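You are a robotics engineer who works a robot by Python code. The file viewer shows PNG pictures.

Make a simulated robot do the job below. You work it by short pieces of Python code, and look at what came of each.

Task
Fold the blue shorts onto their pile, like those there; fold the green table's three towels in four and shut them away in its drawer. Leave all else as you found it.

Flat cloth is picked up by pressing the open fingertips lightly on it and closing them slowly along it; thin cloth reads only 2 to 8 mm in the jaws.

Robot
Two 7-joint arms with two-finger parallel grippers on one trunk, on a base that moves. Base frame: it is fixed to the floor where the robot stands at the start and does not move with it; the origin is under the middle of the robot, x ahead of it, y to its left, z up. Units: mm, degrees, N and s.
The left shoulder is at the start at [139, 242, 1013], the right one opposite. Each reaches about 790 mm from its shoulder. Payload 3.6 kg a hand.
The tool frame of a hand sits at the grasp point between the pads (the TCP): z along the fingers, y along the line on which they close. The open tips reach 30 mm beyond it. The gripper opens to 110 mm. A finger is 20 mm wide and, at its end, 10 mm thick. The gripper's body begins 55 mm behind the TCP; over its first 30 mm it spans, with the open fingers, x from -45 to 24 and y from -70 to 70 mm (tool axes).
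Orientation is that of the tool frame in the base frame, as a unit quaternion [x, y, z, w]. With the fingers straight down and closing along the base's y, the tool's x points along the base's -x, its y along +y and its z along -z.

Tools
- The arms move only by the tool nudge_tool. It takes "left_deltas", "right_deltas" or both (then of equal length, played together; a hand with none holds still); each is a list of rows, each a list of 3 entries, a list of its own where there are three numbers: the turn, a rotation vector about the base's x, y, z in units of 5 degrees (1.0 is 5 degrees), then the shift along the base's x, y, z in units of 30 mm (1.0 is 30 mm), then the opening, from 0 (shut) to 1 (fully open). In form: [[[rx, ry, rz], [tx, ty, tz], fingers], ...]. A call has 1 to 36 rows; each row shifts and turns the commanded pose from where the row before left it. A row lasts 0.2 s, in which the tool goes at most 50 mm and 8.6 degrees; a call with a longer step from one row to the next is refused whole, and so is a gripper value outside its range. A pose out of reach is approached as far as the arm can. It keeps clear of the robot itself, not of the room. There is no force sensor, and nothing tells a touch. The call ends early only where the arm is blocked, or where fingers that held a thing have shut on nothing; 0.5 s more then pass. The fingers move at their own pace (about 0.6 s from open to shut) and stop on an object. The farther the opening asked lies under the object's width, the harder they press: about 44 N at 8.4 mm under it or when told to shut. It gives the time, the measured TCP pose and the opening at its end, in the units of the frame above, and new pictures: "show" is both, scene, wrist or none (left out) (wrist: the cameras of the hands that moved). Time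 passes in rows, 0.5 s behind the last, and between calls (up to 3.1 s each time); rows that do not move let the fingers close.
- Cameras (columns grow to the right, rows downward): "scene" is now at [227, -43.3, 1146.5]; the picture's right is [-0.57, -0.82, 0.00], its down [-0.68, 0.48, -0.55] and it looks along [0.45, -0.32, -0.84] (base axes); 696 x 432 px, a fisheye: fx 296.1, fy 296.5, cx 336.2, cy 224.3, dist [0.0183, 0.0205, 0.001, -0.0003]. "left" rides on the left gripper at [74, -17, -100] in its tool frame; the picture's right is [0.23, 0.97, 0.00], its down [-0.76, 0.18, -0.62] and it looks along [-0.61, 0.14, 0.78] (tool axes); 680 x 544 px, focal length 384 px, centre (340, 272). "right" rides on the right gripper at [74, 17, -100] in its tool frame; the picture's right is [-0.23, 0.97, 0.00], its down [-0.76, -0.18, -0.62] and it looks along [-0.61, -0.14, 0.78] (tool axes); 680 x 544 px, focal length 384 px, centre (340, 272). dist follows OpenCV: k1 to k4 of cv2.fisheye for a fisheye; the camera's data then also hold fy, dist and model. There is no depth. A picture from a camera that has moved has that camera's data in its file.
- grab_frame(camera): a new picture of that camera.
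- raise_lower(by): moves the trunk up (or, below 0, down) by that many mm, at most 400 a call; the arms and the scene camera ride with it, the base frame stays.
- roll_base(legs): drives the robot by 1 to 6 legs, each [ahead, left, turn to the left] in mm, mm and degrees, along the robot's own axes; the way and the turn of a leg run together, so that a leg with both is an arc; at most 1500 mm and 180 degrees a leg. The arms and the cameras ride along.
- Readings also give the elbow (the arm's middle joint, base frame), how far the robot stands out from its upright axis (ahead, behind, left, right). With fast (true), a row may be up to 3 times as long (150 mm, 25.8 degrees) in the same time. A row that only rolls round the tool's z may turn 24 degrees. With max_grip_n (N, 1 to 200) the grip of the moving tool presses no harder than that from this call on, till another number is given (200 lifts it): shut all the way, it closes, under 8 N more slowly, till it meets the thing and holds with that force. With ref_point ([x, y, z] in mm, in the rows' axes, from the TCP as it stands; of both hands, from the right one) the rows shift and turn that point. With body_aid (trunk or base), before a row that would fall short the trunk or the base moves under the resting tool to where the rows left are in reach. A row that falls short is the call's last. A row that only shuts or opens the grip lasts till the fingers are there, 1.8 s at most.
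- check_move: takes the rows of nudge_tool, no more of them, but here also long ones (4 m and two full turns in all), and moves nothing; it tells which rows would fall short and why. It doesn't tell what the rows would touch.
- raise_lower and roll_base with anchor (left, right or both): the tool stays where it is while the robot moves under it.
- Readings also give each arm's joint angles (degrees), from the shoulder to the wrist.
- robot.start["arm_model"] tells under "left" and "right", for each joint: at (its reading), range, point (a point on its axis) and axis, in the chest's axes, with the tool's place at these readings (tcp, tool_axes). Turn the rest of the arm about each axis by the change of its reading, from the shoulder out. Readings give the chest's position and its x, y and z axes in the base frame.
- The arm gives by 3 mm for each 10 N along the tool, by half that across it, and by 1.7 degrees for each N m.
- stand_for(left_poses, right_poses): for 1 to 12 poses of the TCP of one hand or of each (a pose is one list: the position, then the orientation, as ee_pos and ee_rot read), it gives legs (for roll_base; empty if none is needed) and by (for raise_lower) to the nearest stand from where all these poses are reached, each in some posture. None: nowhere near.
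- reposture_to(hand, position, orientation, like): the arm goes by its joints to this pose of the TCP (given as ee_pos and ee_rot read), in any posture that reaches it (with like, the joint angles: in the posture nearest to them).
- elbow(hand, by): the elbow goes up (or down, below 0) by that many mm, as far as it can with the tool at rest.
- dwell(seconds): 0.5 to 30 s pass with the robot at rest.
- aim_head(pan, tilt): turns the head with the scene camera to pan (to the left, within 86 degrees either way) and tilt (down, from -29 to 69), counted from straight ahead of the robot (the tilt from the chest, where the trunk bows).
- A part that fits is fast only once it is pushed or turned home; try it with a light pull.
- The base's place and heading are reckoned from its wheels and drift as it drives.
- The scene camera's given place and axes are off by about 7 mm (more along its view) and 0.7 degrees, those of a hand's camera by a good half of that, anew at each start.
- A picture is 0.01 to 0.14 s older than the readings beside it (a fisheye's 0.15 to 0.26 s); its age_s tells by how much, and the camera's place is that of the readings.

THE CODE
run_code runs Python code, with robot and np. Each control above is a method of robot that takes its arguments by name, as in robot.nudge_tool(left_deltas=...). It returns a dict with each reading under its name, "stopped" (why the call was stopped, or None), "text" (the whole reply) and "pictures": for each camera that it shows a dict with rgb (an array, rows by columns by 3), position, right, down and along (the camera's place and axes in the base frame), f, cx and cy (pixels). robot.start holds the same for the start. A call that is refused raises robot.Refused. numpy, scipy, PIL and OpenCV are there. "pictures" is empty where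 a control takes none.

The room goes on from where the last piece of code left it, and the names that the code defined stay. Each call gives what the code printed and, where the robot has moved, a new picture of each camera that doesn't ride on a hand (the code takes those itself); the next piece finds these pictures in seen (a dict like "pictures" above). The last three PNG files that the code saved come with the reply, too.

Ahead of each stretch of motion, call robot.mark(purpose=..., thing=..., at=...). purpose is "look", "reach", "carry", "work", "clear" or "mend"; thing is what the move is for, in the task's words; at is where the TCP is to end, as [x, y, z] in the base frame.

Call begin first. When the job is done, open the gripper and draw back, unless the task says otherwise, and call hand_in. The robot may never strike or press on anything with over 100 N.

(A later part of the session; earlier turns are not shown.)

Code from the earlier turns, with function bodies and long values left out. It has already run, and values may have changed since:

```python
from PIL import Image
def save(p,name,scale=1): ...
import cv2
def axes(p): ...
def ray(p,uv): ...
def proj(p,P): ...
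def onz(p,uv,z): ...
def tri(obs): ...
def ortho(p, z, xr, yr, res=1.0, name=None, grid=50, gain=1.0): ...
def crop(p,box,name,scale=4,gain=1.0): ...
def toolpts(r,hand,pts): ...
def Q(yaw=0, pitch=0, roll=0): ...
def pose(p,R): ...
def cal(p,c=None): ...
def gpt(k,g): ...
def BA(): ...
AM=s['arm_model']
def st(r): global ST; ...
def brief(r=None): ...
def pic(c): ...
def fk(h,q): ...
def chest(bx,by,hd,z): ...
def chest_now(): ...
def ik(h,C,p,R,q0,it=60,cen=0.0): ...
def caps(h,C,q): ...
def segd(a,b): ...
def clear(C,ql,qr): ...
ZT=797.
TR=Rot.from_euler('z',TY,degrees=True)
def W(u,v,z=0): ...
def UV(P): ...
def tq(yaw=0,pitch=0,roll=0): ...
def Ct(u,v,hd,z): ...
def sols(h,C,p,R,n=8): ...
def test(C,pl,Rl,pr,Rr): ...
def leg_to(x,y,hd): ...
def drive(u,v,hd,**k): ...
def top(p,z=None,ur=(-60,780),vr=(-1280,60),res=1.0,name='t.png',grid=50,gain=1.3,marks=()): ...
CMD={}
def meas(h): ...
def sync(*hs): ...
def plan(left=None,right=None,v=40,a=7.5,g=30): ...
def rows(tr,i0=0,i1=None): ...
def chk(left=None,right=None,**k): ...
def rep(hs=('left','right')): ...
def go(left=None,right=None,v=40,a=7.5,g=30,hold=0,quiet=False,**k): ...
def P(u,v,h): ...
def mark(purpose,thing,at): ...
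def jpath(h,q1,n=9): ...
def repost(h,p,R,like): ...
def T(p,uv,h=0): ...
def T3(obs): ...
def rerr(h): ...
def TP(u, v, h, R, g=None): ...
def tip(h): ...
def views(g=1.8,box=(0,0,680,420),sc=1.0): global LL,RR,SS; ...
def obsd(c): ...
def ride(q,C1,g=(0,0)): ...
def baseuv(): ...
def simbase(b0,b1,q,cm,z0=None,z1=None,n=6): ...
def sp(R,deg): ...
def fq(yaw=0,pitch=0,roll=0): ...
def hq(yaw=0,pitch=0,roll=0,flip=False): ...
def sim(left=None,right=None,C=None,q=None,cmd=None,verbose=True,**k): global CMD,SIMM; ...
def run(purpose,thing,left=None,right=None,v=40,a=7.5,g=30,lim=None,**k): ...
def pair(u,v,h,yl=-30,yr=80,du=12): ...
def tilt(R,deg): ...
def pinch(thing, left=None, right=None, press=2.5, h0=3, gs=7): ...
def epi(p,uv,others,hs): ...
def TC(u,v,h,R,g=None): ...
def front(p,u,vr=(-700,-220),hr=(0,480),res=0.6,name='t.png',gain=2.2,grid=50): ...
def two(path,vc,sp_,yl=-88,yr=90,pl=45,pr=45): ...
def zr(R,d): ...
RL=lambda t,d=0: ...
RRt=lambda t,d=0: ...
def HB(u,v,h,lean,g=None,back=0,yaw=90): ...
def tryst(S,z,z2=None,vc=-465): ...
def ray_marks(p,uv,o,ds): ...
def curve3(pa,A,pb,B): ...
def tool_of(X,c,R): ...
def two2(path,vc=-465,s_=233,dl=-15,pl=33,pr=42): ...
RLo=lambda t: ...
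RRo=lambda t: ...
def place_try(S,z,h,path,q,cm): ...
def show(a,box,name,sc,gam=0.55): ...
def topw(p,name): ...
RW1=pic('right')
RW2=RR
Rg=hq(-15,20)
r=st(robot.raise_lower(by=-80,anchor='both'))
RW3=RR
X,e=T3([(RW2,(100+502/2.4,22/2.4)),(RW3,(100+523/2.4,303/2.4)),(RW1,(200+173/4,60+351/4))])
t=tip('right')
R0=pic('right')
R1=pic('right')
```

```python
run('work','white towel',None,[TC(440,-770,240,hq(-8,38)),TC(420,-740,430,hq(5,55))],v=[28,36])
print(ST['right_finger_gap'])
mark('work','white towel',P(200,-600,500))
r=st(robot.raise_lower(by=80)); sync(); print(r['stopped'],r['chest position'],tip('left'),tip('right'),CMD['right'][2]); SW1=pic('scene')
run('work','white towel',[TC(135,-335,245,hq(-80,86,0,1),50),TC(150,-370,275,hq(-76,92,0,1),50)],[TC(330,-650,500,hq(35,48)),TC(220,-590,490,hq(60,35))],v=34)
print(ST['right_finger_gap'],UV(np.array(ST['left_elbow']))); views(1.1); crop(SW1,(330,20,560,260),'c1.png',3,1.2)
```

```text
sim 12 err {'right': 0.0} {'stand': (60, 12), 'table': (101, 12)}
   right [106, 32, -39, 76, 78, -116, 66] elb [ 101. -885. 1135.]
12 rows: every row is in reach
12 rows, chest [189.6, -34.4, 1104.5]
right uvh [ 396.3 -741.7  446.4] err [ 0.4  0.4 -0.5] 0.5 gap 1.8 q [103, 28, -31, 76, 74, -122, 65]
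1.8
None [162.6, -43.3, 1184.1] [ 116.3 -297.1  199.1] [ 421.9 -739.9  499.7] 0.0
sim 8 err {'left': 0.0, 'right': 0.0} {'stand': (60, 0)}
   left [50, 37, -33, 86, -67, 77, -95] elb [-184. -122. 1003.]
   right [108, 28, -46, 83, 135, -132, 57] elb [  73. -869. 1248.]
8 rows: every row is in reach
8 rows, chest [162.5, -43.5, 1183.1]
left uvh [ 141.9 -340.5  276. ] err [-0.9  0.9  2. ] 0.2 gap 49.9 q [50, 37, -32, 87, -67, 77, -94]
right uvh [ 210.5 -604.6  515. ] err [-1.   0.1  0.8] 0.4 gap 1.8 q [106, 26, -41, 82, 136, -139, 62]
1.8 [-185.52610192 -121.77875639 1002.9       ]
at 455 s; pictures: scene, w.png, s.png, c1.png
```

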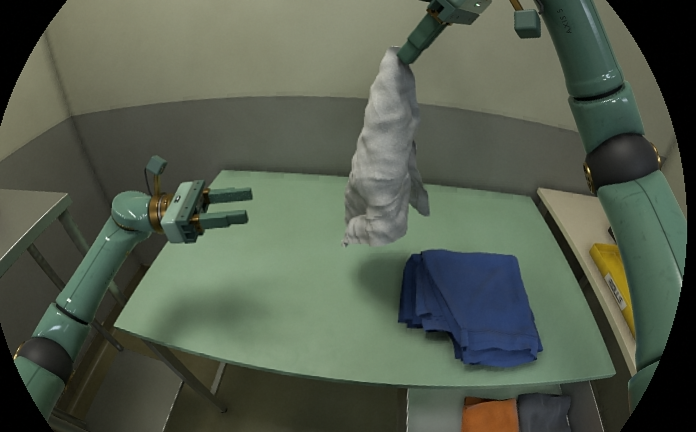

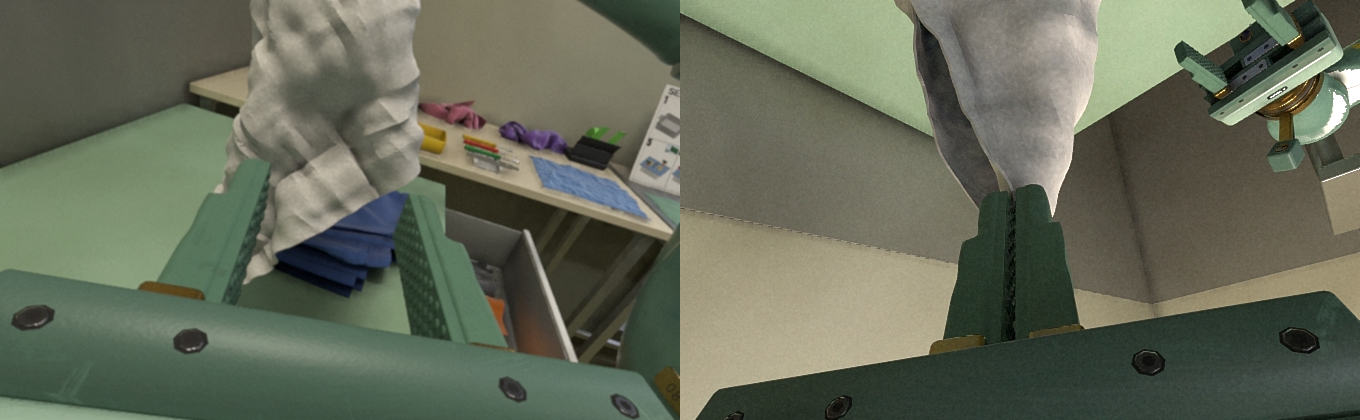

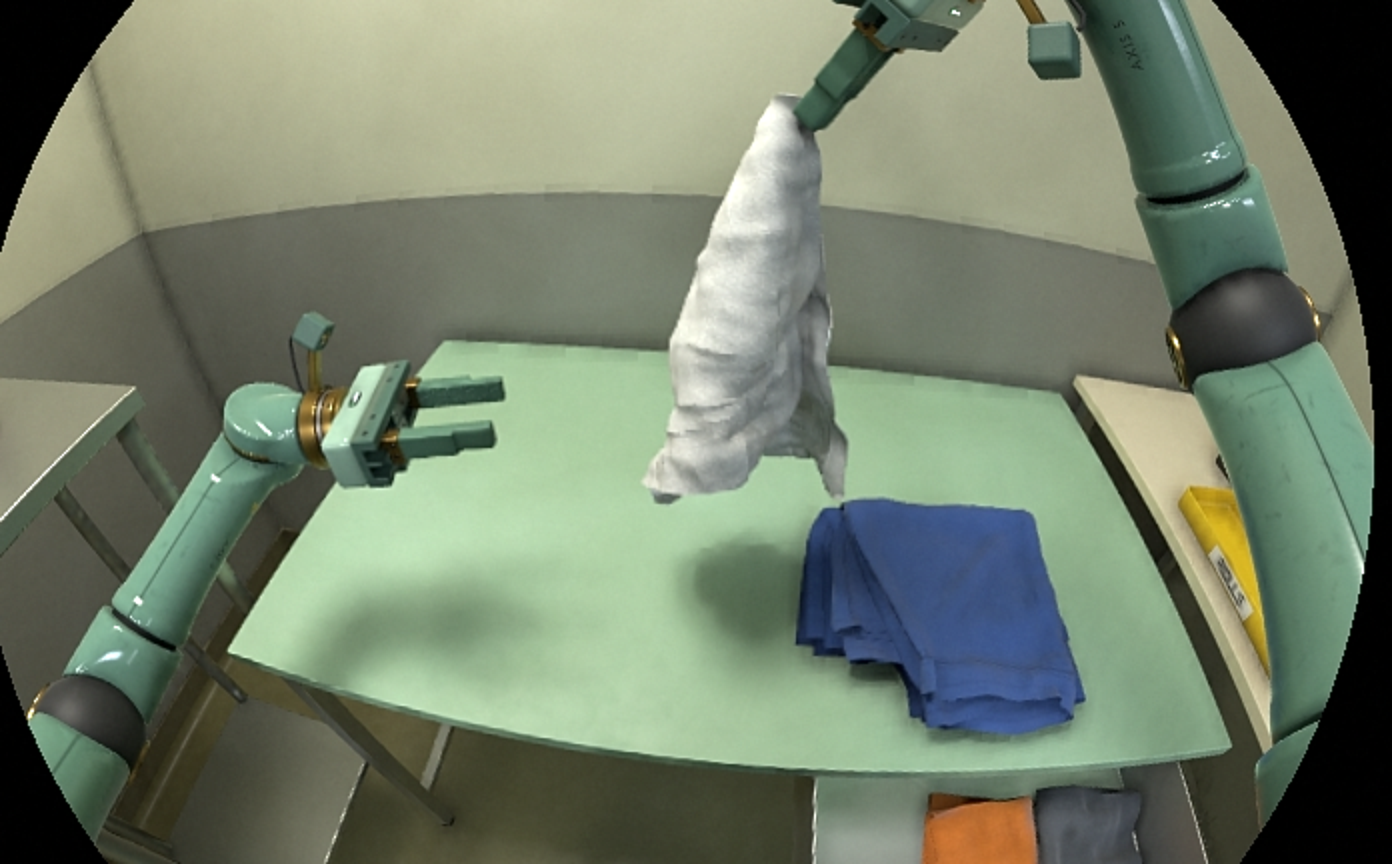

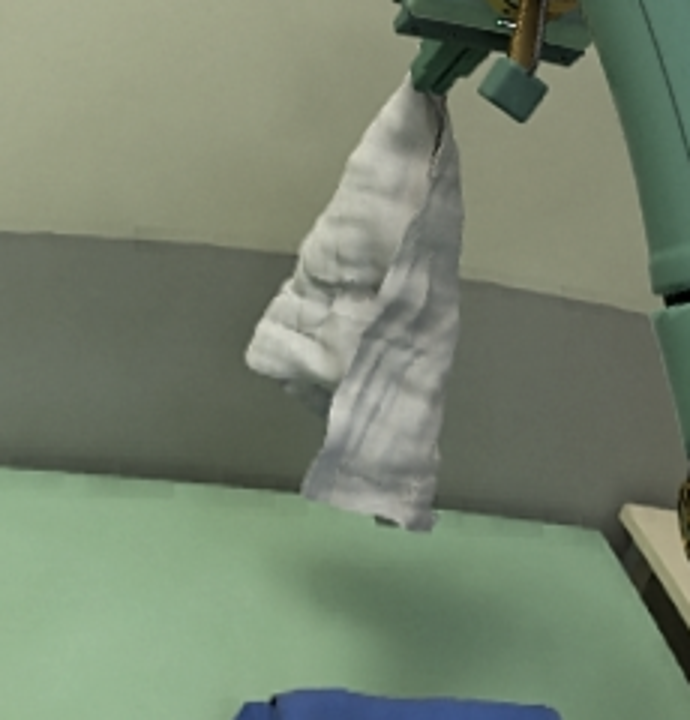

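```python
Rw=sp(hq(60,22),-150)
run('work','white towel',None,[TC(225,-600,492,sp(hq(60,28),-75)),TC(230,-610,495,Rw)],v=20,a=8)
st(robot.dwell(seconds=1.5)); views(1.1); crop(SS,(300,20,490,290),'s.png',4,1.2); crop(LL,(160,0,520,340),'c1.png',3,1.1)
```

```text
sim 19 err {'right': 0.0} {'stand': (95, 0)}
   right [123, 26, -67, 66, 150, -136, -99] elb [  53. -859. 1311.]
19 rows: every row is in reach
19 rows, chest [161.9, -43.4, 1183.5]
right uvh [ 222.9 -619.   524.4] err [-1.6  0.6  2. ] 0.3 gap 1.8 q [120, 25, -60, 66, 151, -144, -92]
at 465 s; pictures: scene, w.png, s.png, c1.png
```

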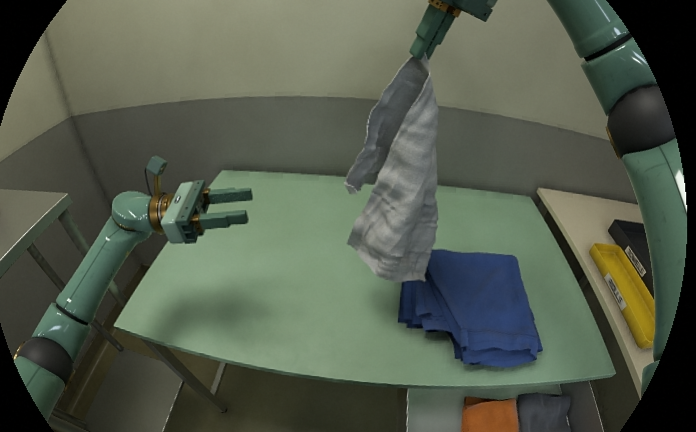

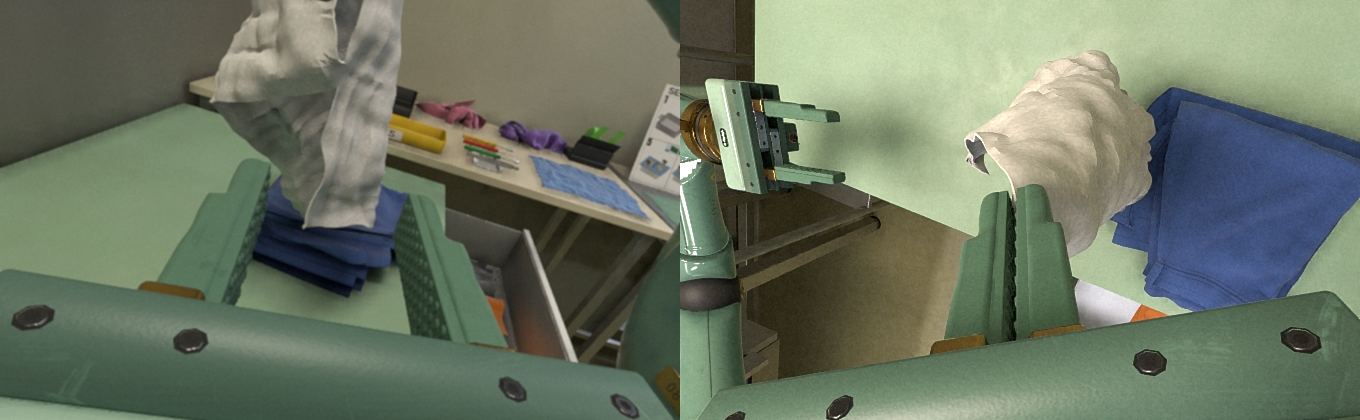

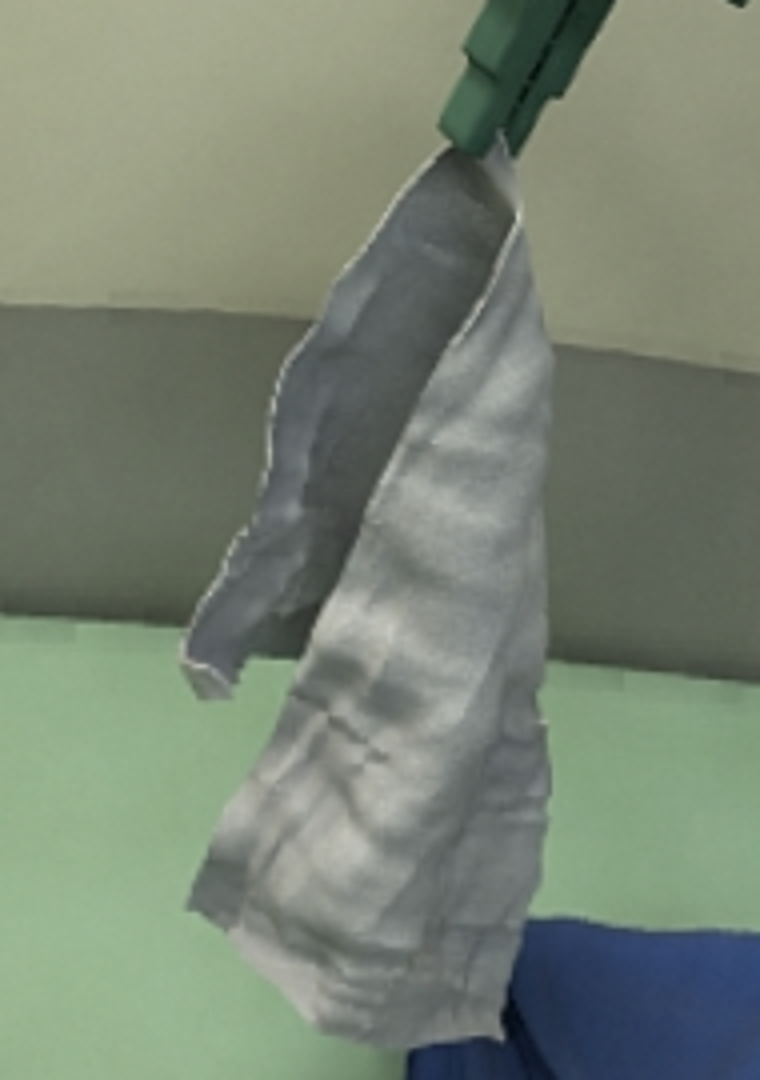

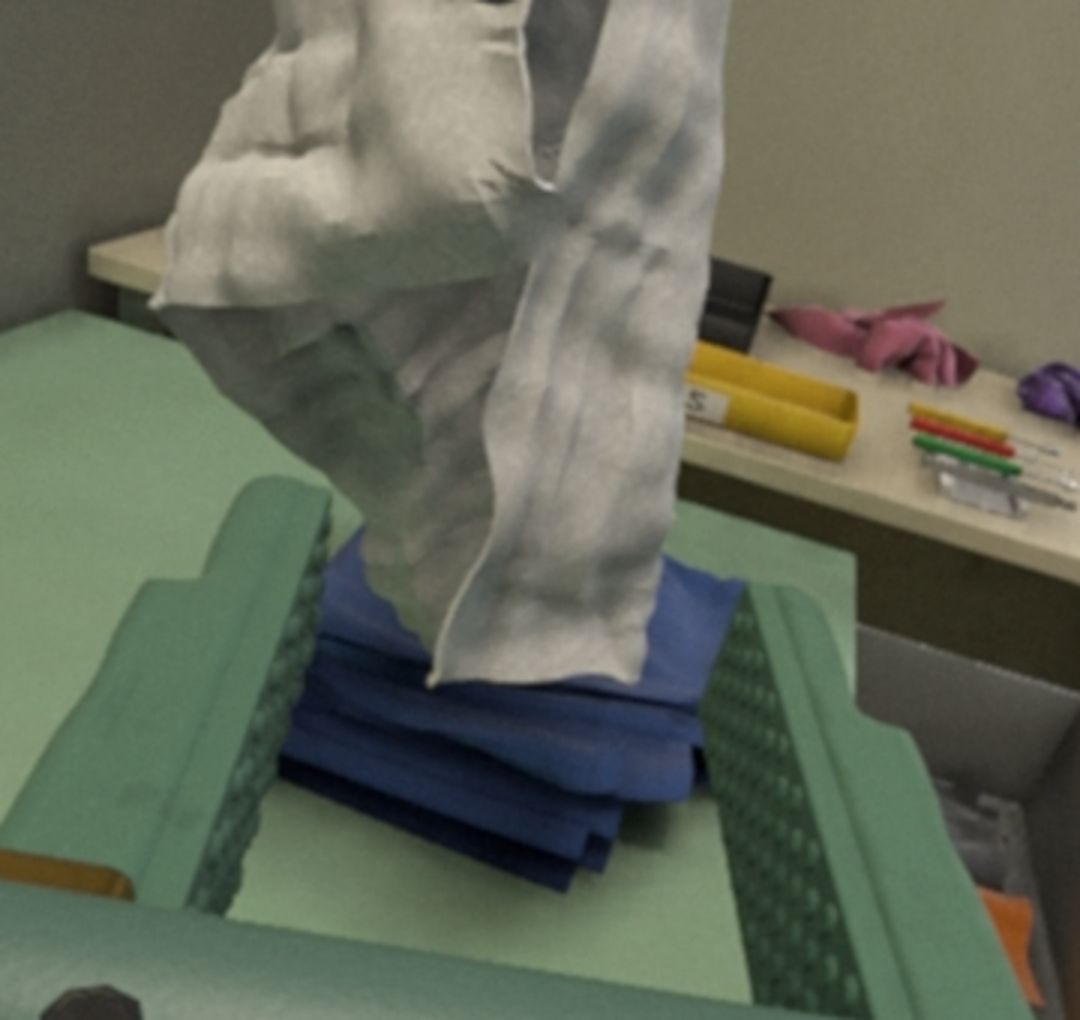

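```python
views(1.1); crop(SS,(335,150,400,260),'s.png',9,1.3); crop(RR,(260,90,380,220),'c1.png',7,1.2); crop(LL,(260,0,400,130),'c2.png',7,1.2)
g_=np.array([230,-610,495.])
for a,b in(((347,246.5),(303,228)),((351,188),(346,63)),((352,194),(335,88))):
    X,e=T3([(SS,a),(LL,b)]); print(X,e,round(np.linalg.norm(X-g_)),proj(cal(RR),P(*X)).round())
q0={h:np.array(ST[h+'_joint angles']) for h in AM}; qa=q0['right'].copy(); qa[4]-=180; qa[5]*=-1; qa[6]+=180
qb,e=ik('right',chest_now(),CMD['right'][0],CMD['right'][1],qa); print(qb.round(),e)
```

```text
[ 191.7 -527.7  164.2] [1.5, 1.5] 343 [[337. 153.]]
[ 185.6 -530.2  297.9] [1.9, 1.9] 217 [[298. 172.]]
[ 190.6 -531.8  281.5] [0.4, 0.4] 231 [[308. 166.]]
[ 130.   28.  -81.   66. -115.  125.  -15.] 0.03955948443291577
at 468 s; pictures: s.png, c1.png, c2.png
```

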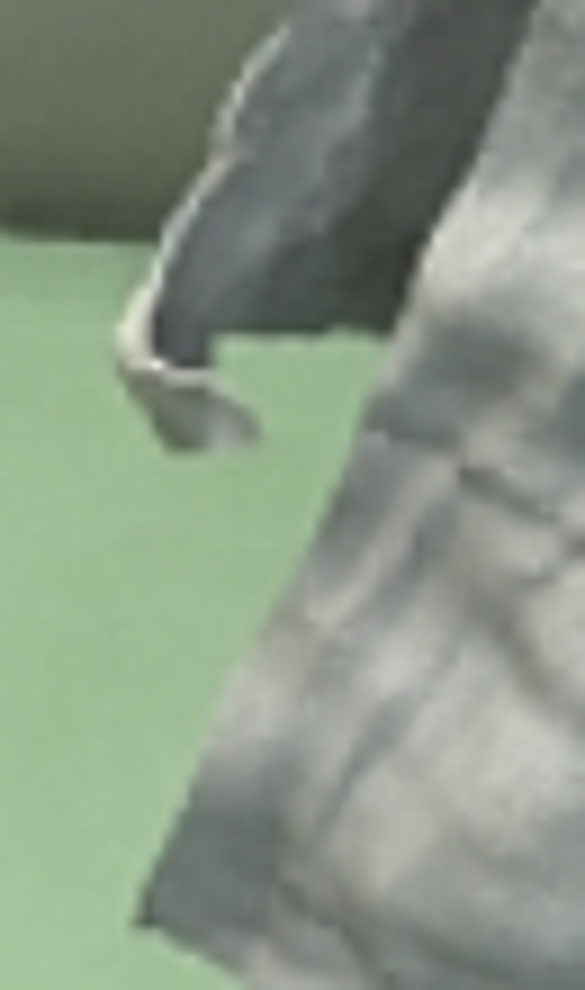

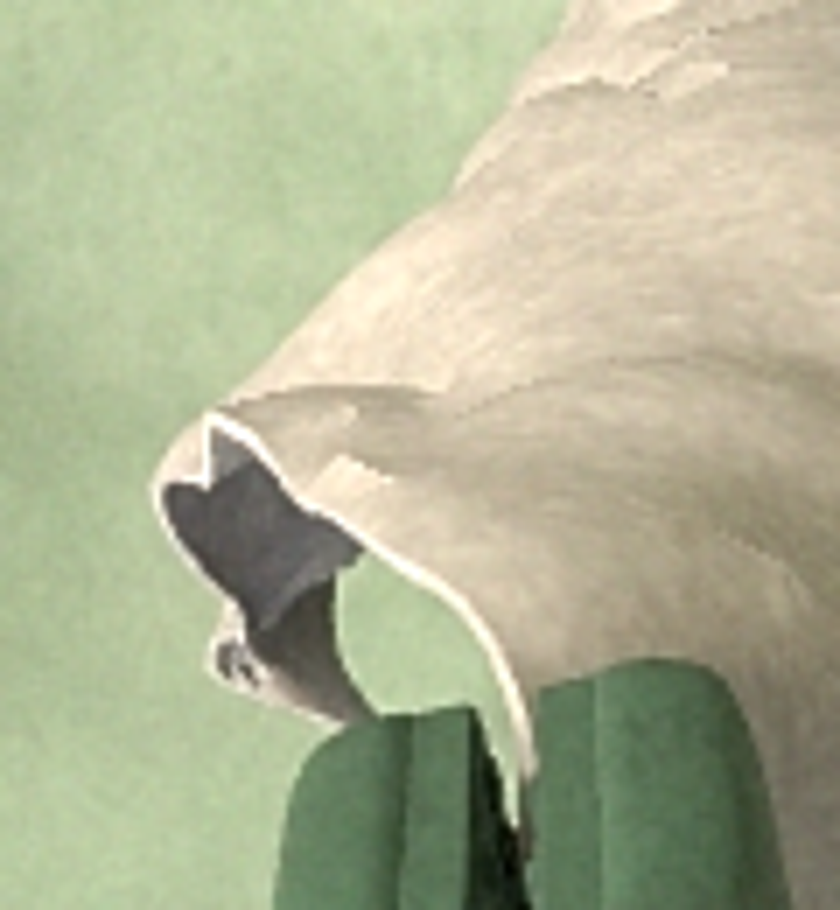

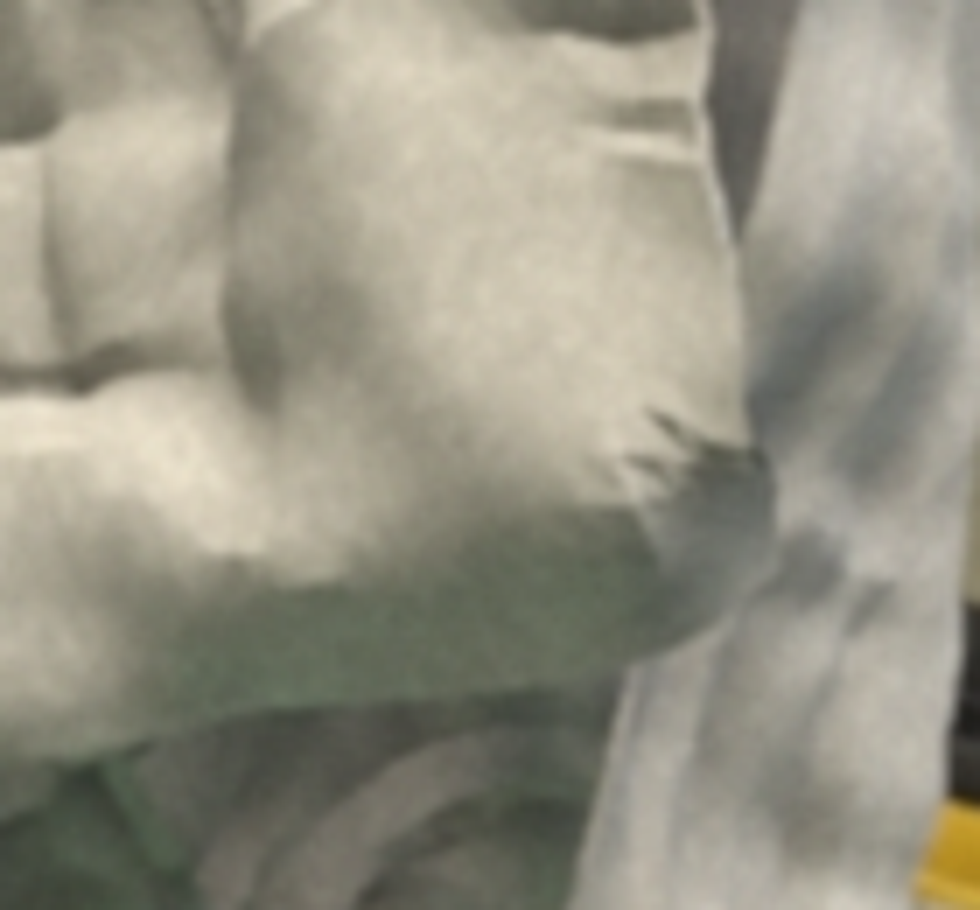

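```python
def two3(path,vc=-465,s_=233,dl=-10,pl=33,pr=42):
    wl,wr=two2(path,vc,s_,dl,pl,pr); return wl,[(w[0],sp(w[1],180),None) for w in wr]
for name,qq in(('other branch',qb),('this branch',q0['right'])):
    q=dict(q0); q['right']=qq; cm={h:list(CMD[h]) for h in CMD}; print(name)
    for pa in([(160,400,0)],[(55,395,-5),(-30,368,-12),(-35,295,-13)],[(45,285,-3),(140,258,5),(235,210,15),(315,178,28)],[(250,160,30),(170,100,35),(100,30,40)]):
        wl,wr=two3(pa); q=sim(wl,wr,q=q,cmd=cm,verbose=False); m,em,_=SIMM; cm={'left':[wl[-1][0],wl[-1][1],0],'right':[wr[-1][0],wr[-1][1],0]}
        print(' ',pa[-1],{h:round(e) for h,e in em.items()},{n:x[0] for n,x in m.items() if x[0]<50},q['right'].round())
    for wr in([TC(90,-560,120,sp(hq(70,10),-150)),TC(130,-500,110,hq(110,0)),TC(170,-450,8,hq(0,0))],):
        q=sim(None,wr,q=q,cmd=cm)
jpath('right',qb)
```

```text
other branch
  (160, 400, 0) {'left': 0, 'right': 0} {} [108.  47. -69.  99. -91.  91. -46.]
  (-35, 295, -13) {'left': 0, 'right': 0} {} [ 94.  58. -67. 142. -91.  71.  -7.]
  (315, 178, 28) {'left': 0, 'right': 0} {} [  83.   44.  -78.   87. -105.   49.  -63.]
  (100, 30, 40) {'left': 0, 'right': 22} {'stand': 40, 'table': 15, 'dleft': 49} [   5.   32.  -29.  125. -163.   57.  -67.]
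sim 41 err {'right': 143.0} {'arms': (52, 41), 'stand': (40, 0), 'table': (15, 41), 'drawerfront': (68, 0), 'dleft': (49, 0)}
   right [62, -2, -57, 64, -163, 116, 171] elb [  18. -713. 1007.]
this branch
  (160, 400, 0) {'left': 0, 'right': 0} {} [  86.   34.  -35.   99.  139. -121. -151.]
  (-35, 295, -13) {'left': 0, 'right': 0} {} [  66.   43.  -34.  142.  132. -101. -130.]
  (315, 178, 28) {'left': 0, 'right': 154} {} [  55.   26.  -26.   87.   86.  -87. -171.]
  (100, 30, 40) {'left': 0, 'right': 153} {'stand': 40, 'table': 15, 'dleft': 46} [  71.   53. -110.  125.    1.  -45. -138.]
sim 41 err {'right': 0.0} {'arms': (74, 39), 'stand': (40, 0), 'table': (15, 41), 'dleft': (46, 0)}
   right [84, -1, -98, 57, 108, -91, 100] elb [  59. -707. 1098.]
[ 222. -619.  524.] elb [  60. -851.  503.] (322, 267)
[ 285. -597.  561.] elb [  57. -853.  507.] (354, 268)
[ 346. -594.  645.] elb [  55. -855.  512.] (379, 268)
[ 348. -592.  750.] elb [  52. -857.  517.] (379, 269)
[ 284. -560.  813.] elb [  50. -859.  521.] (379, 270)
[ 212. -509.  783.] elb [  47. -862.  525.] (379, 271)
[ 187. -489.  682.] elb [  44. -864.  530.] (364, 271)
[ 206. -534.  578.] elb [  41. -867.  534.] (306, 272)
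[ 224. -620.  522.] elb [  38. -869.  538.] (321, 273)
at 468 s; pictures: none, as the robot has not moved
```

```python
Rw2=zr(Rw,-38)
run('reach','white towel',[TC(192,-461,296,hq(-38,102,0,1),36)],[TC(240,-600,495,Rw2)],v=18,a=4.5)
st(robot.dwell(seconds=1.5)); views(1.1); crop(SS,(300,110,410,270),'s.png',6,1.3); crop(LL,(200,0,480,300),'c1.png',3.4,1.1); crop(RR,(260,90,380,220),'c2.png',6,1.2)
```

```text
sim 9 err {'left': 0.0, 'right': 0.0} {'stand': (97, 0)}
   left [34, 21, -33, 113, -131, 22, -21] elb [-208. -204.  924.]
   right [133, 23, -85, 68, 144, -126, -68] elb [  34. -845. 1350.]
9 rows: every row is in reach
9 rows, chest [161.9, -43.5, 1183.5]
left uvh [ 167.9 -443.1  292.4] err [-1.4  0.1  2.5] 0.4 gap 34.9 q [34, 21, -33, 114, -133, 23, -20]
right uvh [ 227.9 -603.6  523.7] err [-1.9  0.5  1.3] 0.4 gap 1.8 q [127, 22, -74, 68, 143, -136, -60]
at 473 s; pictures: scene, s.png, c1.png, c2.png
```

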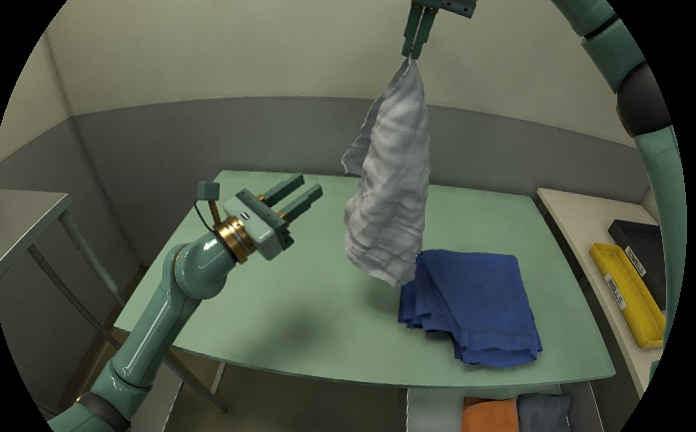

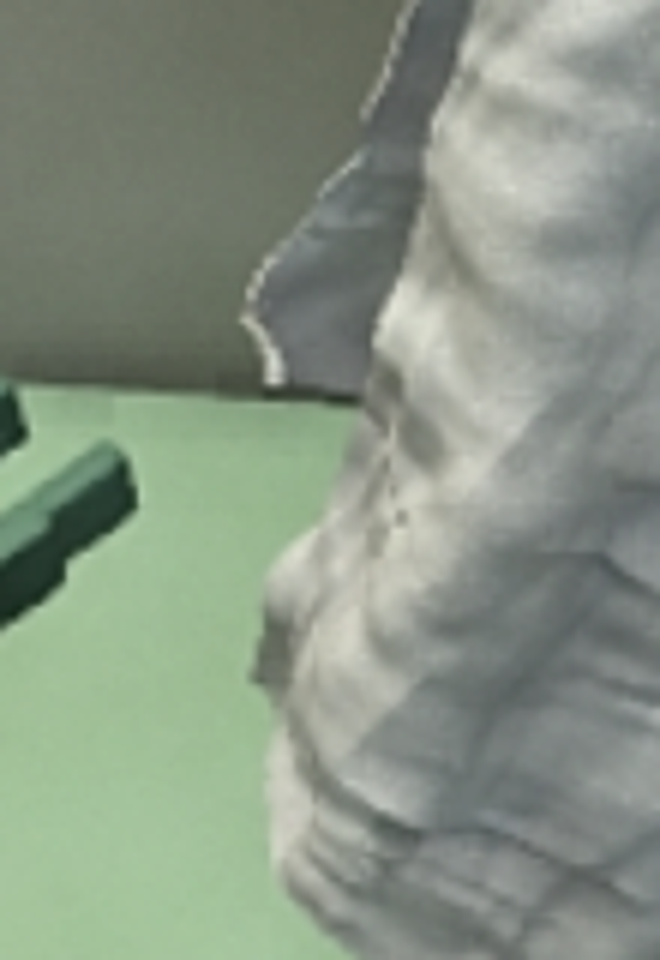

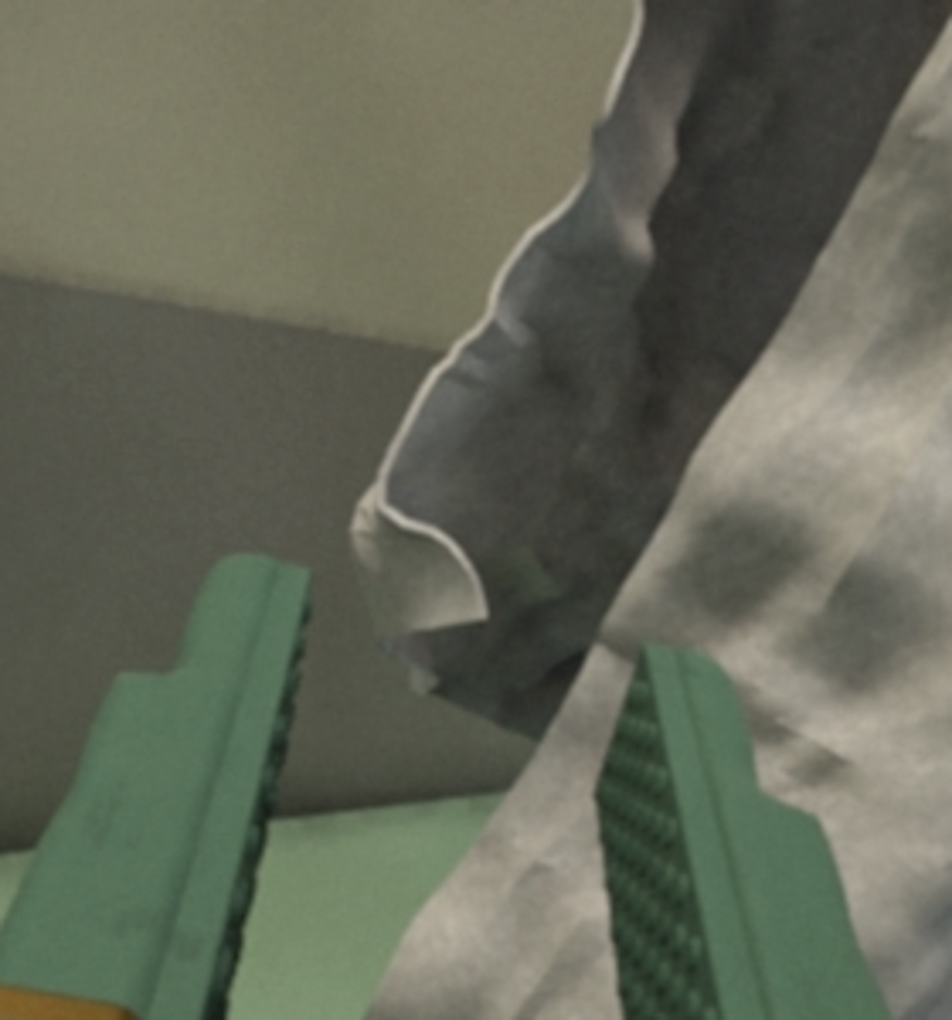

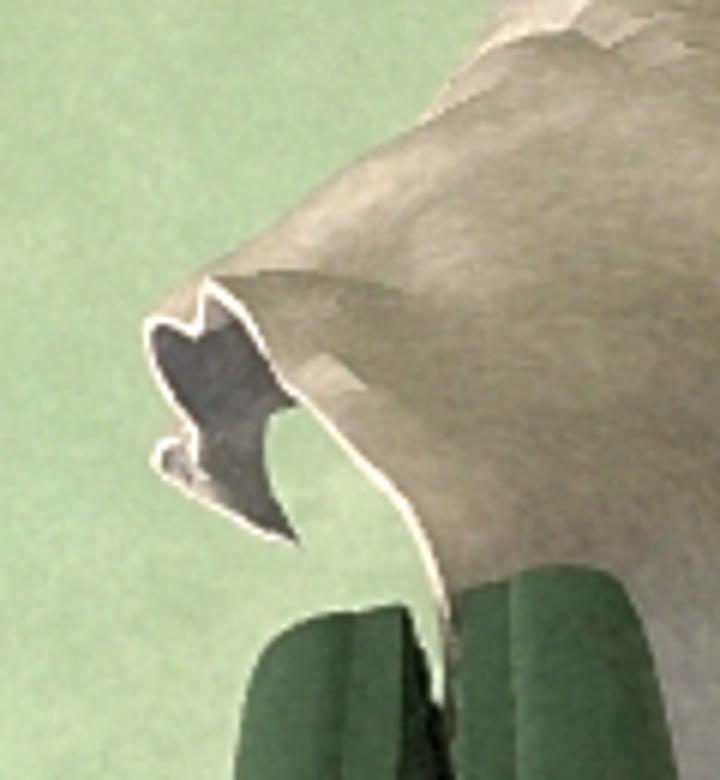

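```python
X,e=T3([(SS,(345.7,174)),(LL,(343,181.5)),(RR,(309.7,181))]); print(X,e)
X2,e=T3([(SS,(340.8,163)),(LL,(312,148)),(RR,(286,166))]); print(X2,e)
E=curve3(SS,[(343.5,154),(353,142),(360,135)],LL,[(312,148),(326,110),(345,90),(355,70),(372,52),(378,33)])
F=curve3(LL,[(435,88),(410,125),(376,188),(355,228)],SS,[(377,112),(371,135),(367,155),(362,170),(358,185),(352,198),(345,205),(342,223)])
c=np.array([254,-520,293.])
for s_ in(0,-12,12):
    Rl=sp(hq(-32,106,0,1),s_); print(s_,tool_of(np.r_[[X,X2],E],c,Rl).tolist(),tool_of(F,c,Rl).tolist())
L2=pic('left'); crop(L2,(200,0,480,300),'c1.png',2,1.1)
```

```text
[ 242.9 -514.9  287.3] [1.8, 1.1, 1.0]
[ 261.8 -503.6  299.3] [3.1, 1.7, 2.0]
(343.5, 154) [320. 126.] [ 265.7 -509.2  312.5] 0.0
(353, 142) [348.  85.] [ 267.9 -524.8  335.7] 0.0
(360, 135) [359.  66.] [ 274.  -535.8  347. ] 0.1
(435, 88) [368. 148.] [ 229.1 -552.   344.7] 0.2
(410, 125) [366. 158.] [ 236.6 -549.5  323.9] 0.1
(376, 188) [360. 176.] [ 241.7 -541.6  284.7] 0.4
(355, 228) [356. 188.] [ 245.  -535.9  257.2] 0.4
0 [[-2.0, 2.0, -13.0], [7.0, -18.0, -0.0], [18.0, -15.0, 9.0], [37.0, -3.0, 26.0], [45.0, 3.0, 39.0]] [[51.0, 40.0, 10.0], [29.0, 34.0, 9.0], [-8.0, 25.0, -1.0], [-35.0, 18.0, -9.0]]
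-12 [[-2.0, 1.0, -13.0], [10.0, -16.0, -0.0], [20.0, -11.0, 9.0], [37.0, 4.0, 26.0], [43.0, 12.0, 39.0]] [[41.0, 50.0, 10.0], [22.0, 40.0, 9.0], [-13.0, 23.0, -1.0], [-38.0, 11.0, -9.0]]
12 [[-2.0, 2.0, -13.0], [3.0, -19.0, -0.0], [14.0, -19.0, 9.0], [36.0, -11.0, 26.0], [45.0, -7.0, 39.0]] [[58.0, 29.0, 10.0], [36.0, 27.0, 9.0], [-3.0, 26.0, -1.0], [-30.0, 25.0, -9.0]]
at 473 s; pictures: c1.png
```

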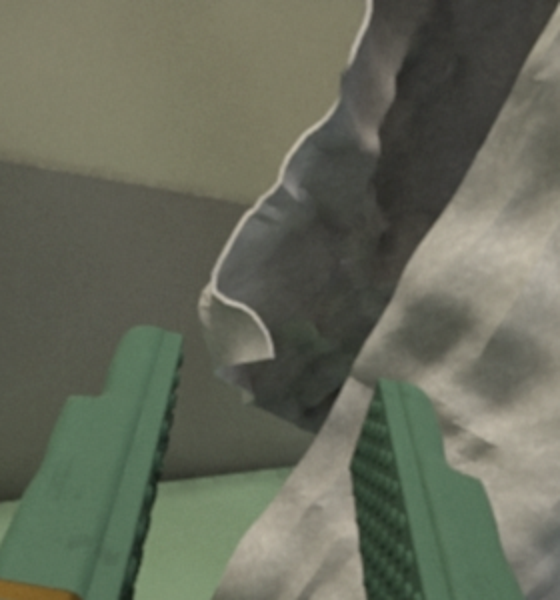

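```python
Rl=hq(-30,108,0,1); M=(TR.inv()*Rl); c=np.array([254,-520,293.])+M.apply([-2,-8,14]); zl=M.apply([0,0,1]); print(c)
run('reach','white towel',[TC(*(c-50*zl),Rl,38),TC(*c,Rl,38)],None,v=[22,14])
views(1.1); crop(SS,(300,110,410,230),'s.png',6,1.3); crop(LL,(200,40,480,340),'c1.png',3,1.1); crop(RR,(220,80,400,240),'c2.png',5,1.2)
```

```text
[ 270.06618058 -520.03820938  295.42412489]
sim 7 err {'left': 0.0} {}
   left [37, -2, -30, 92, -129, 14, -41] elb [-163. -322.  918.]
7 rows: every row is in reach
7 rows, chest [162.0, -43.6, 1183.5]
left uvh [ 244.8 -505.1  288.3] err [-1.   0.9  2. ] 0.4 gap 37.9 q [38, 1, -34, 93, -142, 12, -24]
at 476 s; pictures: scene, s.png, c1.png, c2.png
```

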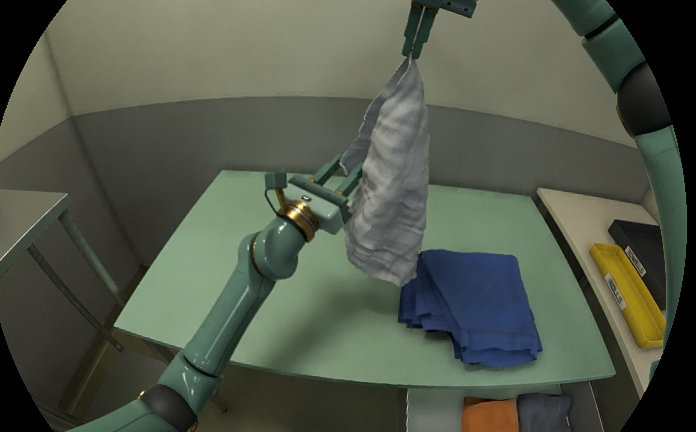

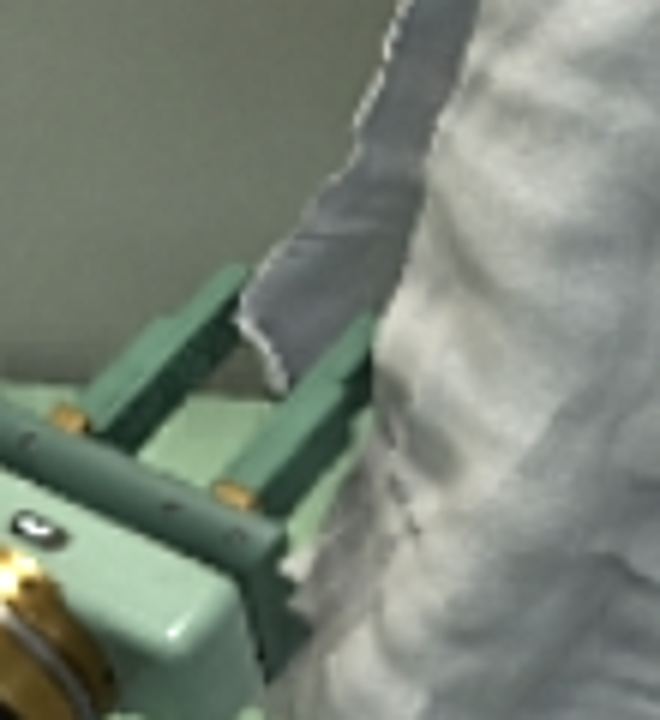

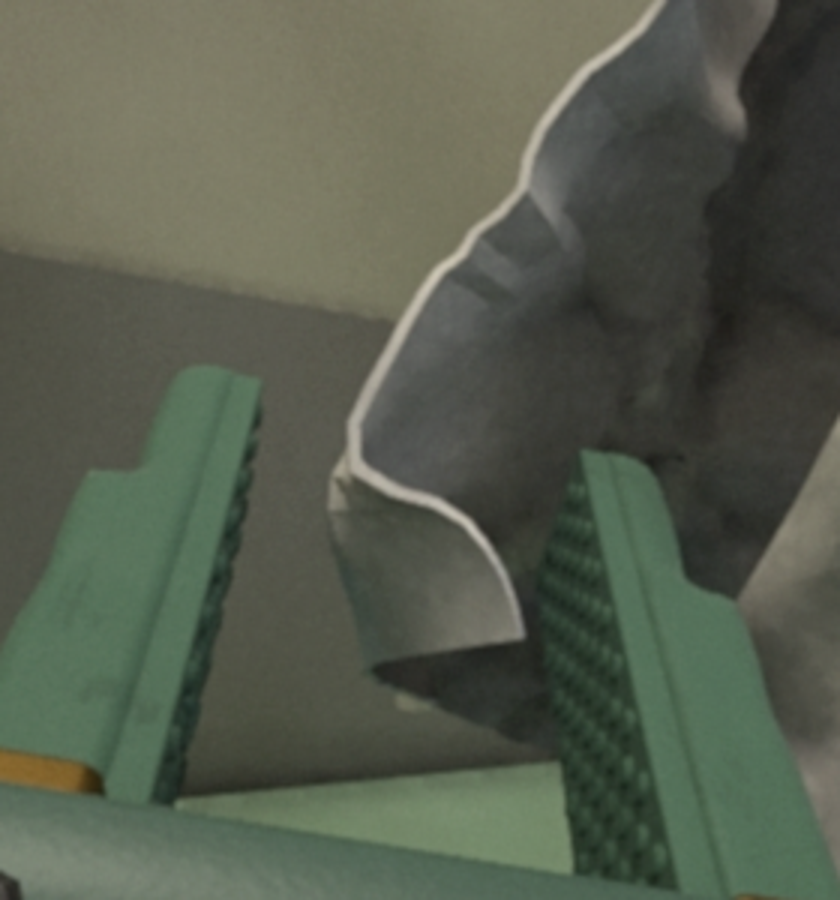

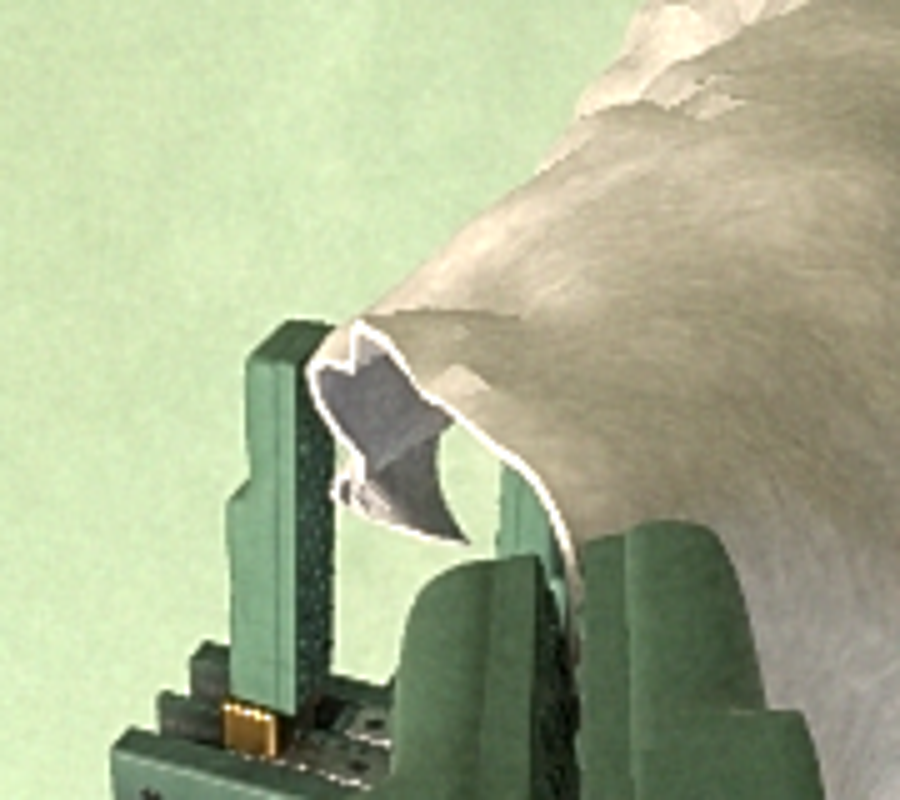

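```python
run('work','white towel',[(None,None,0)],None,g=12,hold=1)
print(ST['left_finger_gap']); L1=pic('left')
if 1<ST['left_finger_gap']<3.2:
    wl=[TC(228,-440,335,hq(-56,76,0,1)),TC(160,-353,400,hq(-88,38,0,1))]
    wr=[TC(205,-592,455,sp(hq(58,32),-165)),TC(160,-575,400,sp(hq(90,42),-179))]
    run('work','white towel',wl,wr,v=30,a=7)
    print(ST['left_finger_gap'],ST['right_finger_gap'],rerr('left'),rerr('right'))
views(1.1); front(SS,160,gain=1.2)
```

```text
sim 4 err {'left': 0.0} {}
   left [37, -1, -31, 92, -131, 13, -38] elb [-162. -319.  919.]
4 rows: every row is in reach
5 rows, chest [162.0, -43.6, 1183.5]
left uvh [ 244.5 -505.1  288.5] err [-1.3  0.9  2.2] 0.3 gap 1.9 q [38, 1, -34, 93, -142, 12, -24]
1.9
sim 15 err {'left': 0.0, 'right': 0.0} {'stand': (103, 11)}
   left [110, 31, -71, 66, -97, 118, -95] elb [ -94. -141. 1244.]
   right [88, 34, -38, 99, 138, -118, -152] elb [  70. -903. 1153.]
15 rows: every row is in reach
15 rows, chest [161.6, -43.4, 1184.0]
left uvh [ 158.4 -333.8  425.3] err [-0.9  1.   2.1] 0.4 gap 1.9 q [110, 31, -71, 66, -98, 119, -95]
right uvh [ 158.1 -593.6  424. ] err [-1.9  1.2  2.1] 0.3 gap 1.8 q [84, 29, -30, 99, 140, -129, -144]
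1.9 1.8 [ 0.38 -0.12 -0.09] [0.17 0.26 0.03]
at 491 s; pictures: scene, w.png, s.png, t.png
```

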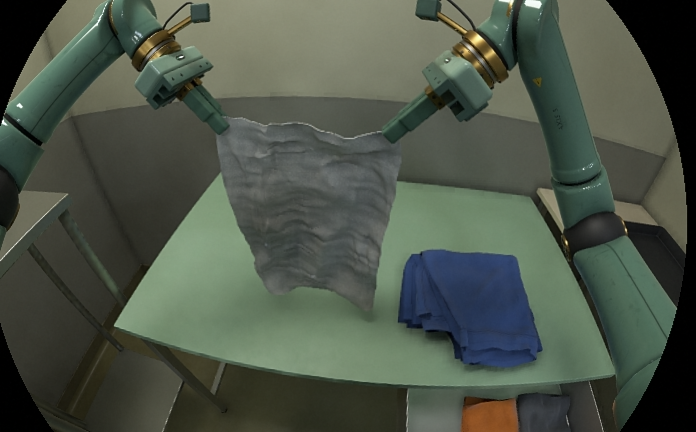

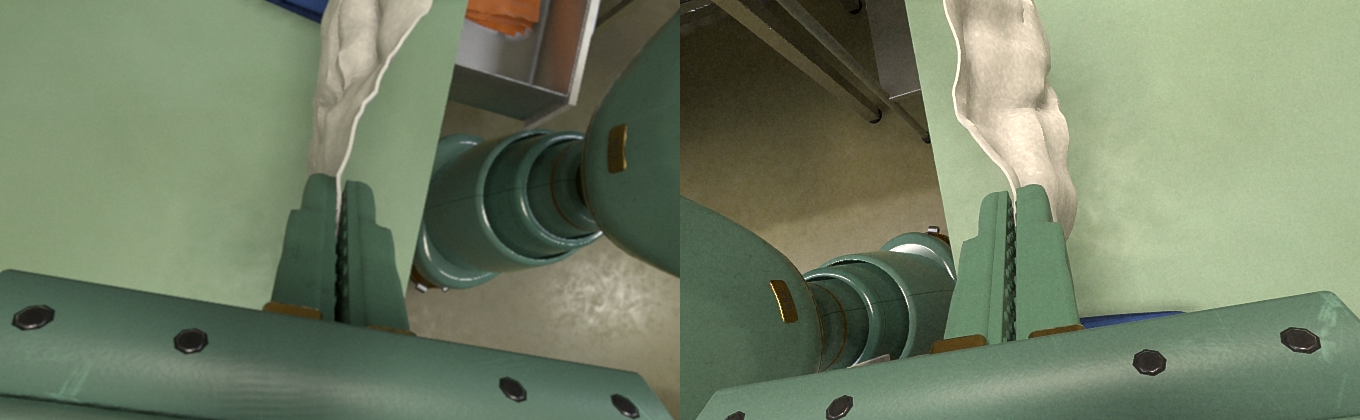

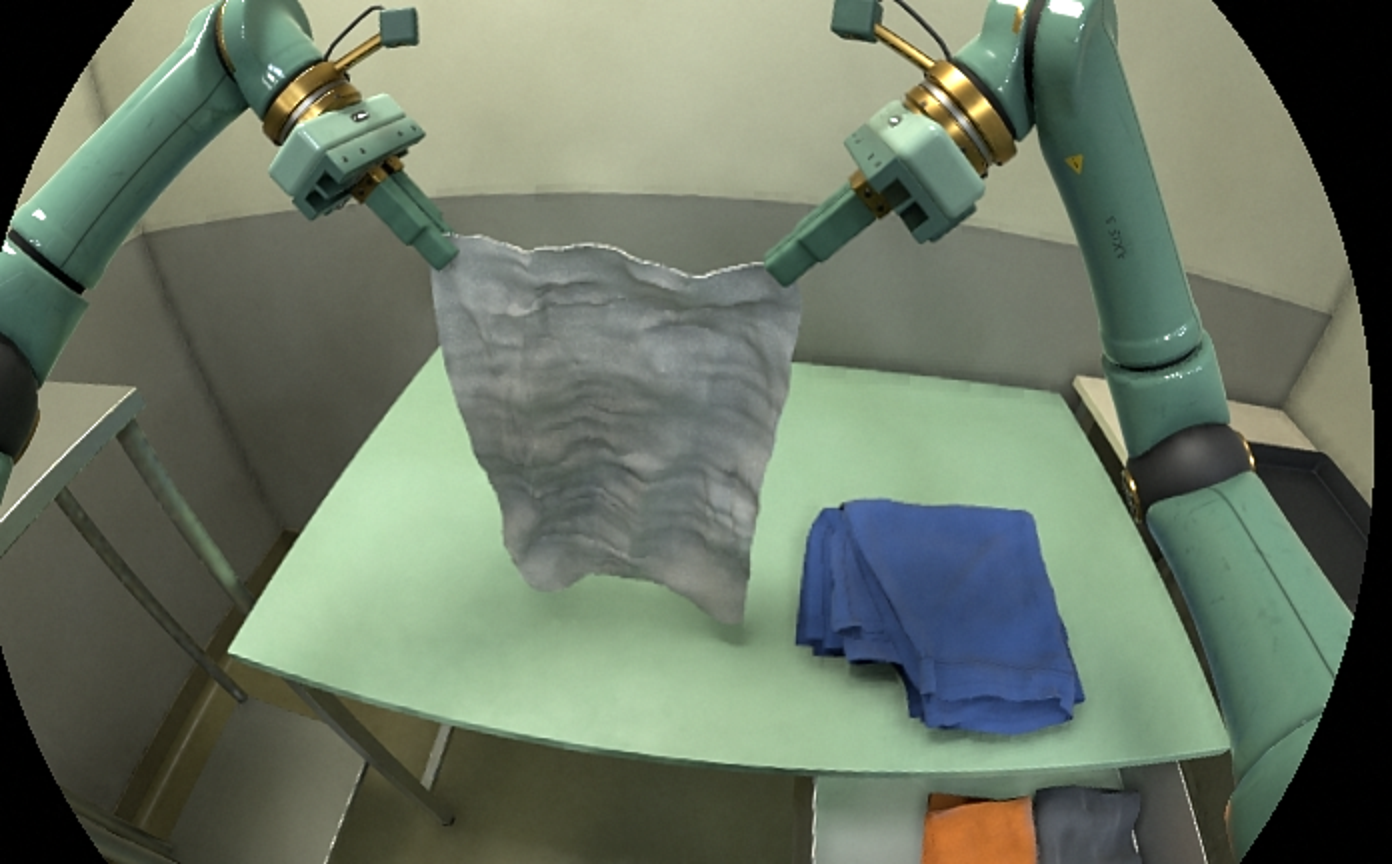

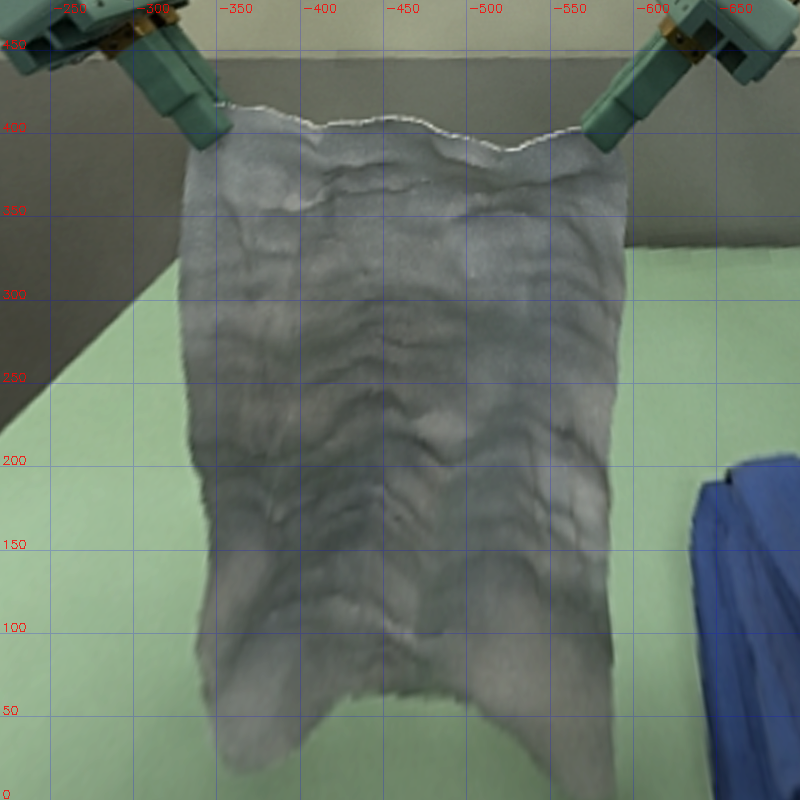

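```python
def two4(path,vc=-462,s_=231,dl=-6,pl=35,pr=42):
    wl=[];wr=[]
    for u,h,t,tr_,s in path:
        c_,n_=np.cos(np.radians(t)),np.sin(np.radians(t))
        wl.append(TC(u-dl*n_,vc+s_/2,h+dl*c_,tilt(hq(-88,pl,0,1),t))); wr.append(TC(u,vc-s_/2,h,sp(tilt(hq(90,pr),tr_),s)))
    return wl,wr
pa=[(55,398,-5,-5,-179),(-32,378,-12,-12,-179),(-38,305,-13,-13,-179),(45,295,-3,-3,-176),(140,265,5,4,-162),(235,215,15,12,-148),(312,180,28,22,-134)]
wl,wr=two4(pa)
for n in range(3,8): q=sim(wl[:n],wr[:n],verbose=False); print(q['right'].round(),SIMM[1])
chk(wl,wr,v=[30,24,20,24,28,28,26]);
```

```text
[  68.   41.  -34.  142.  133. -103. -126.] {'left': 0.0037590681530766056, 'right': 0.004146193234156272}
[  65.   40.  -33.  131.  127. -108. -138.] {'left': 0.0037590681530766056, 'right': 0.003881336543848237}
[  61.   36.  -31.  116.  118. -110. -144.] {'left': 0.0037590681530766056, 'right': 0.004105820067498086}
[  56.   27.  -25.   99.  104. -108. -154.] {'left': 0.0037590681530766056, 'right': 0.003917504573685374}
[  55.   20.  -20.   83.   89.  -98. -165.] {'left': 0.0037590681530766056, 'right': 0.003934422974976893}
25 rows: every row is in reach
at 492 s; pictures: scene
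```

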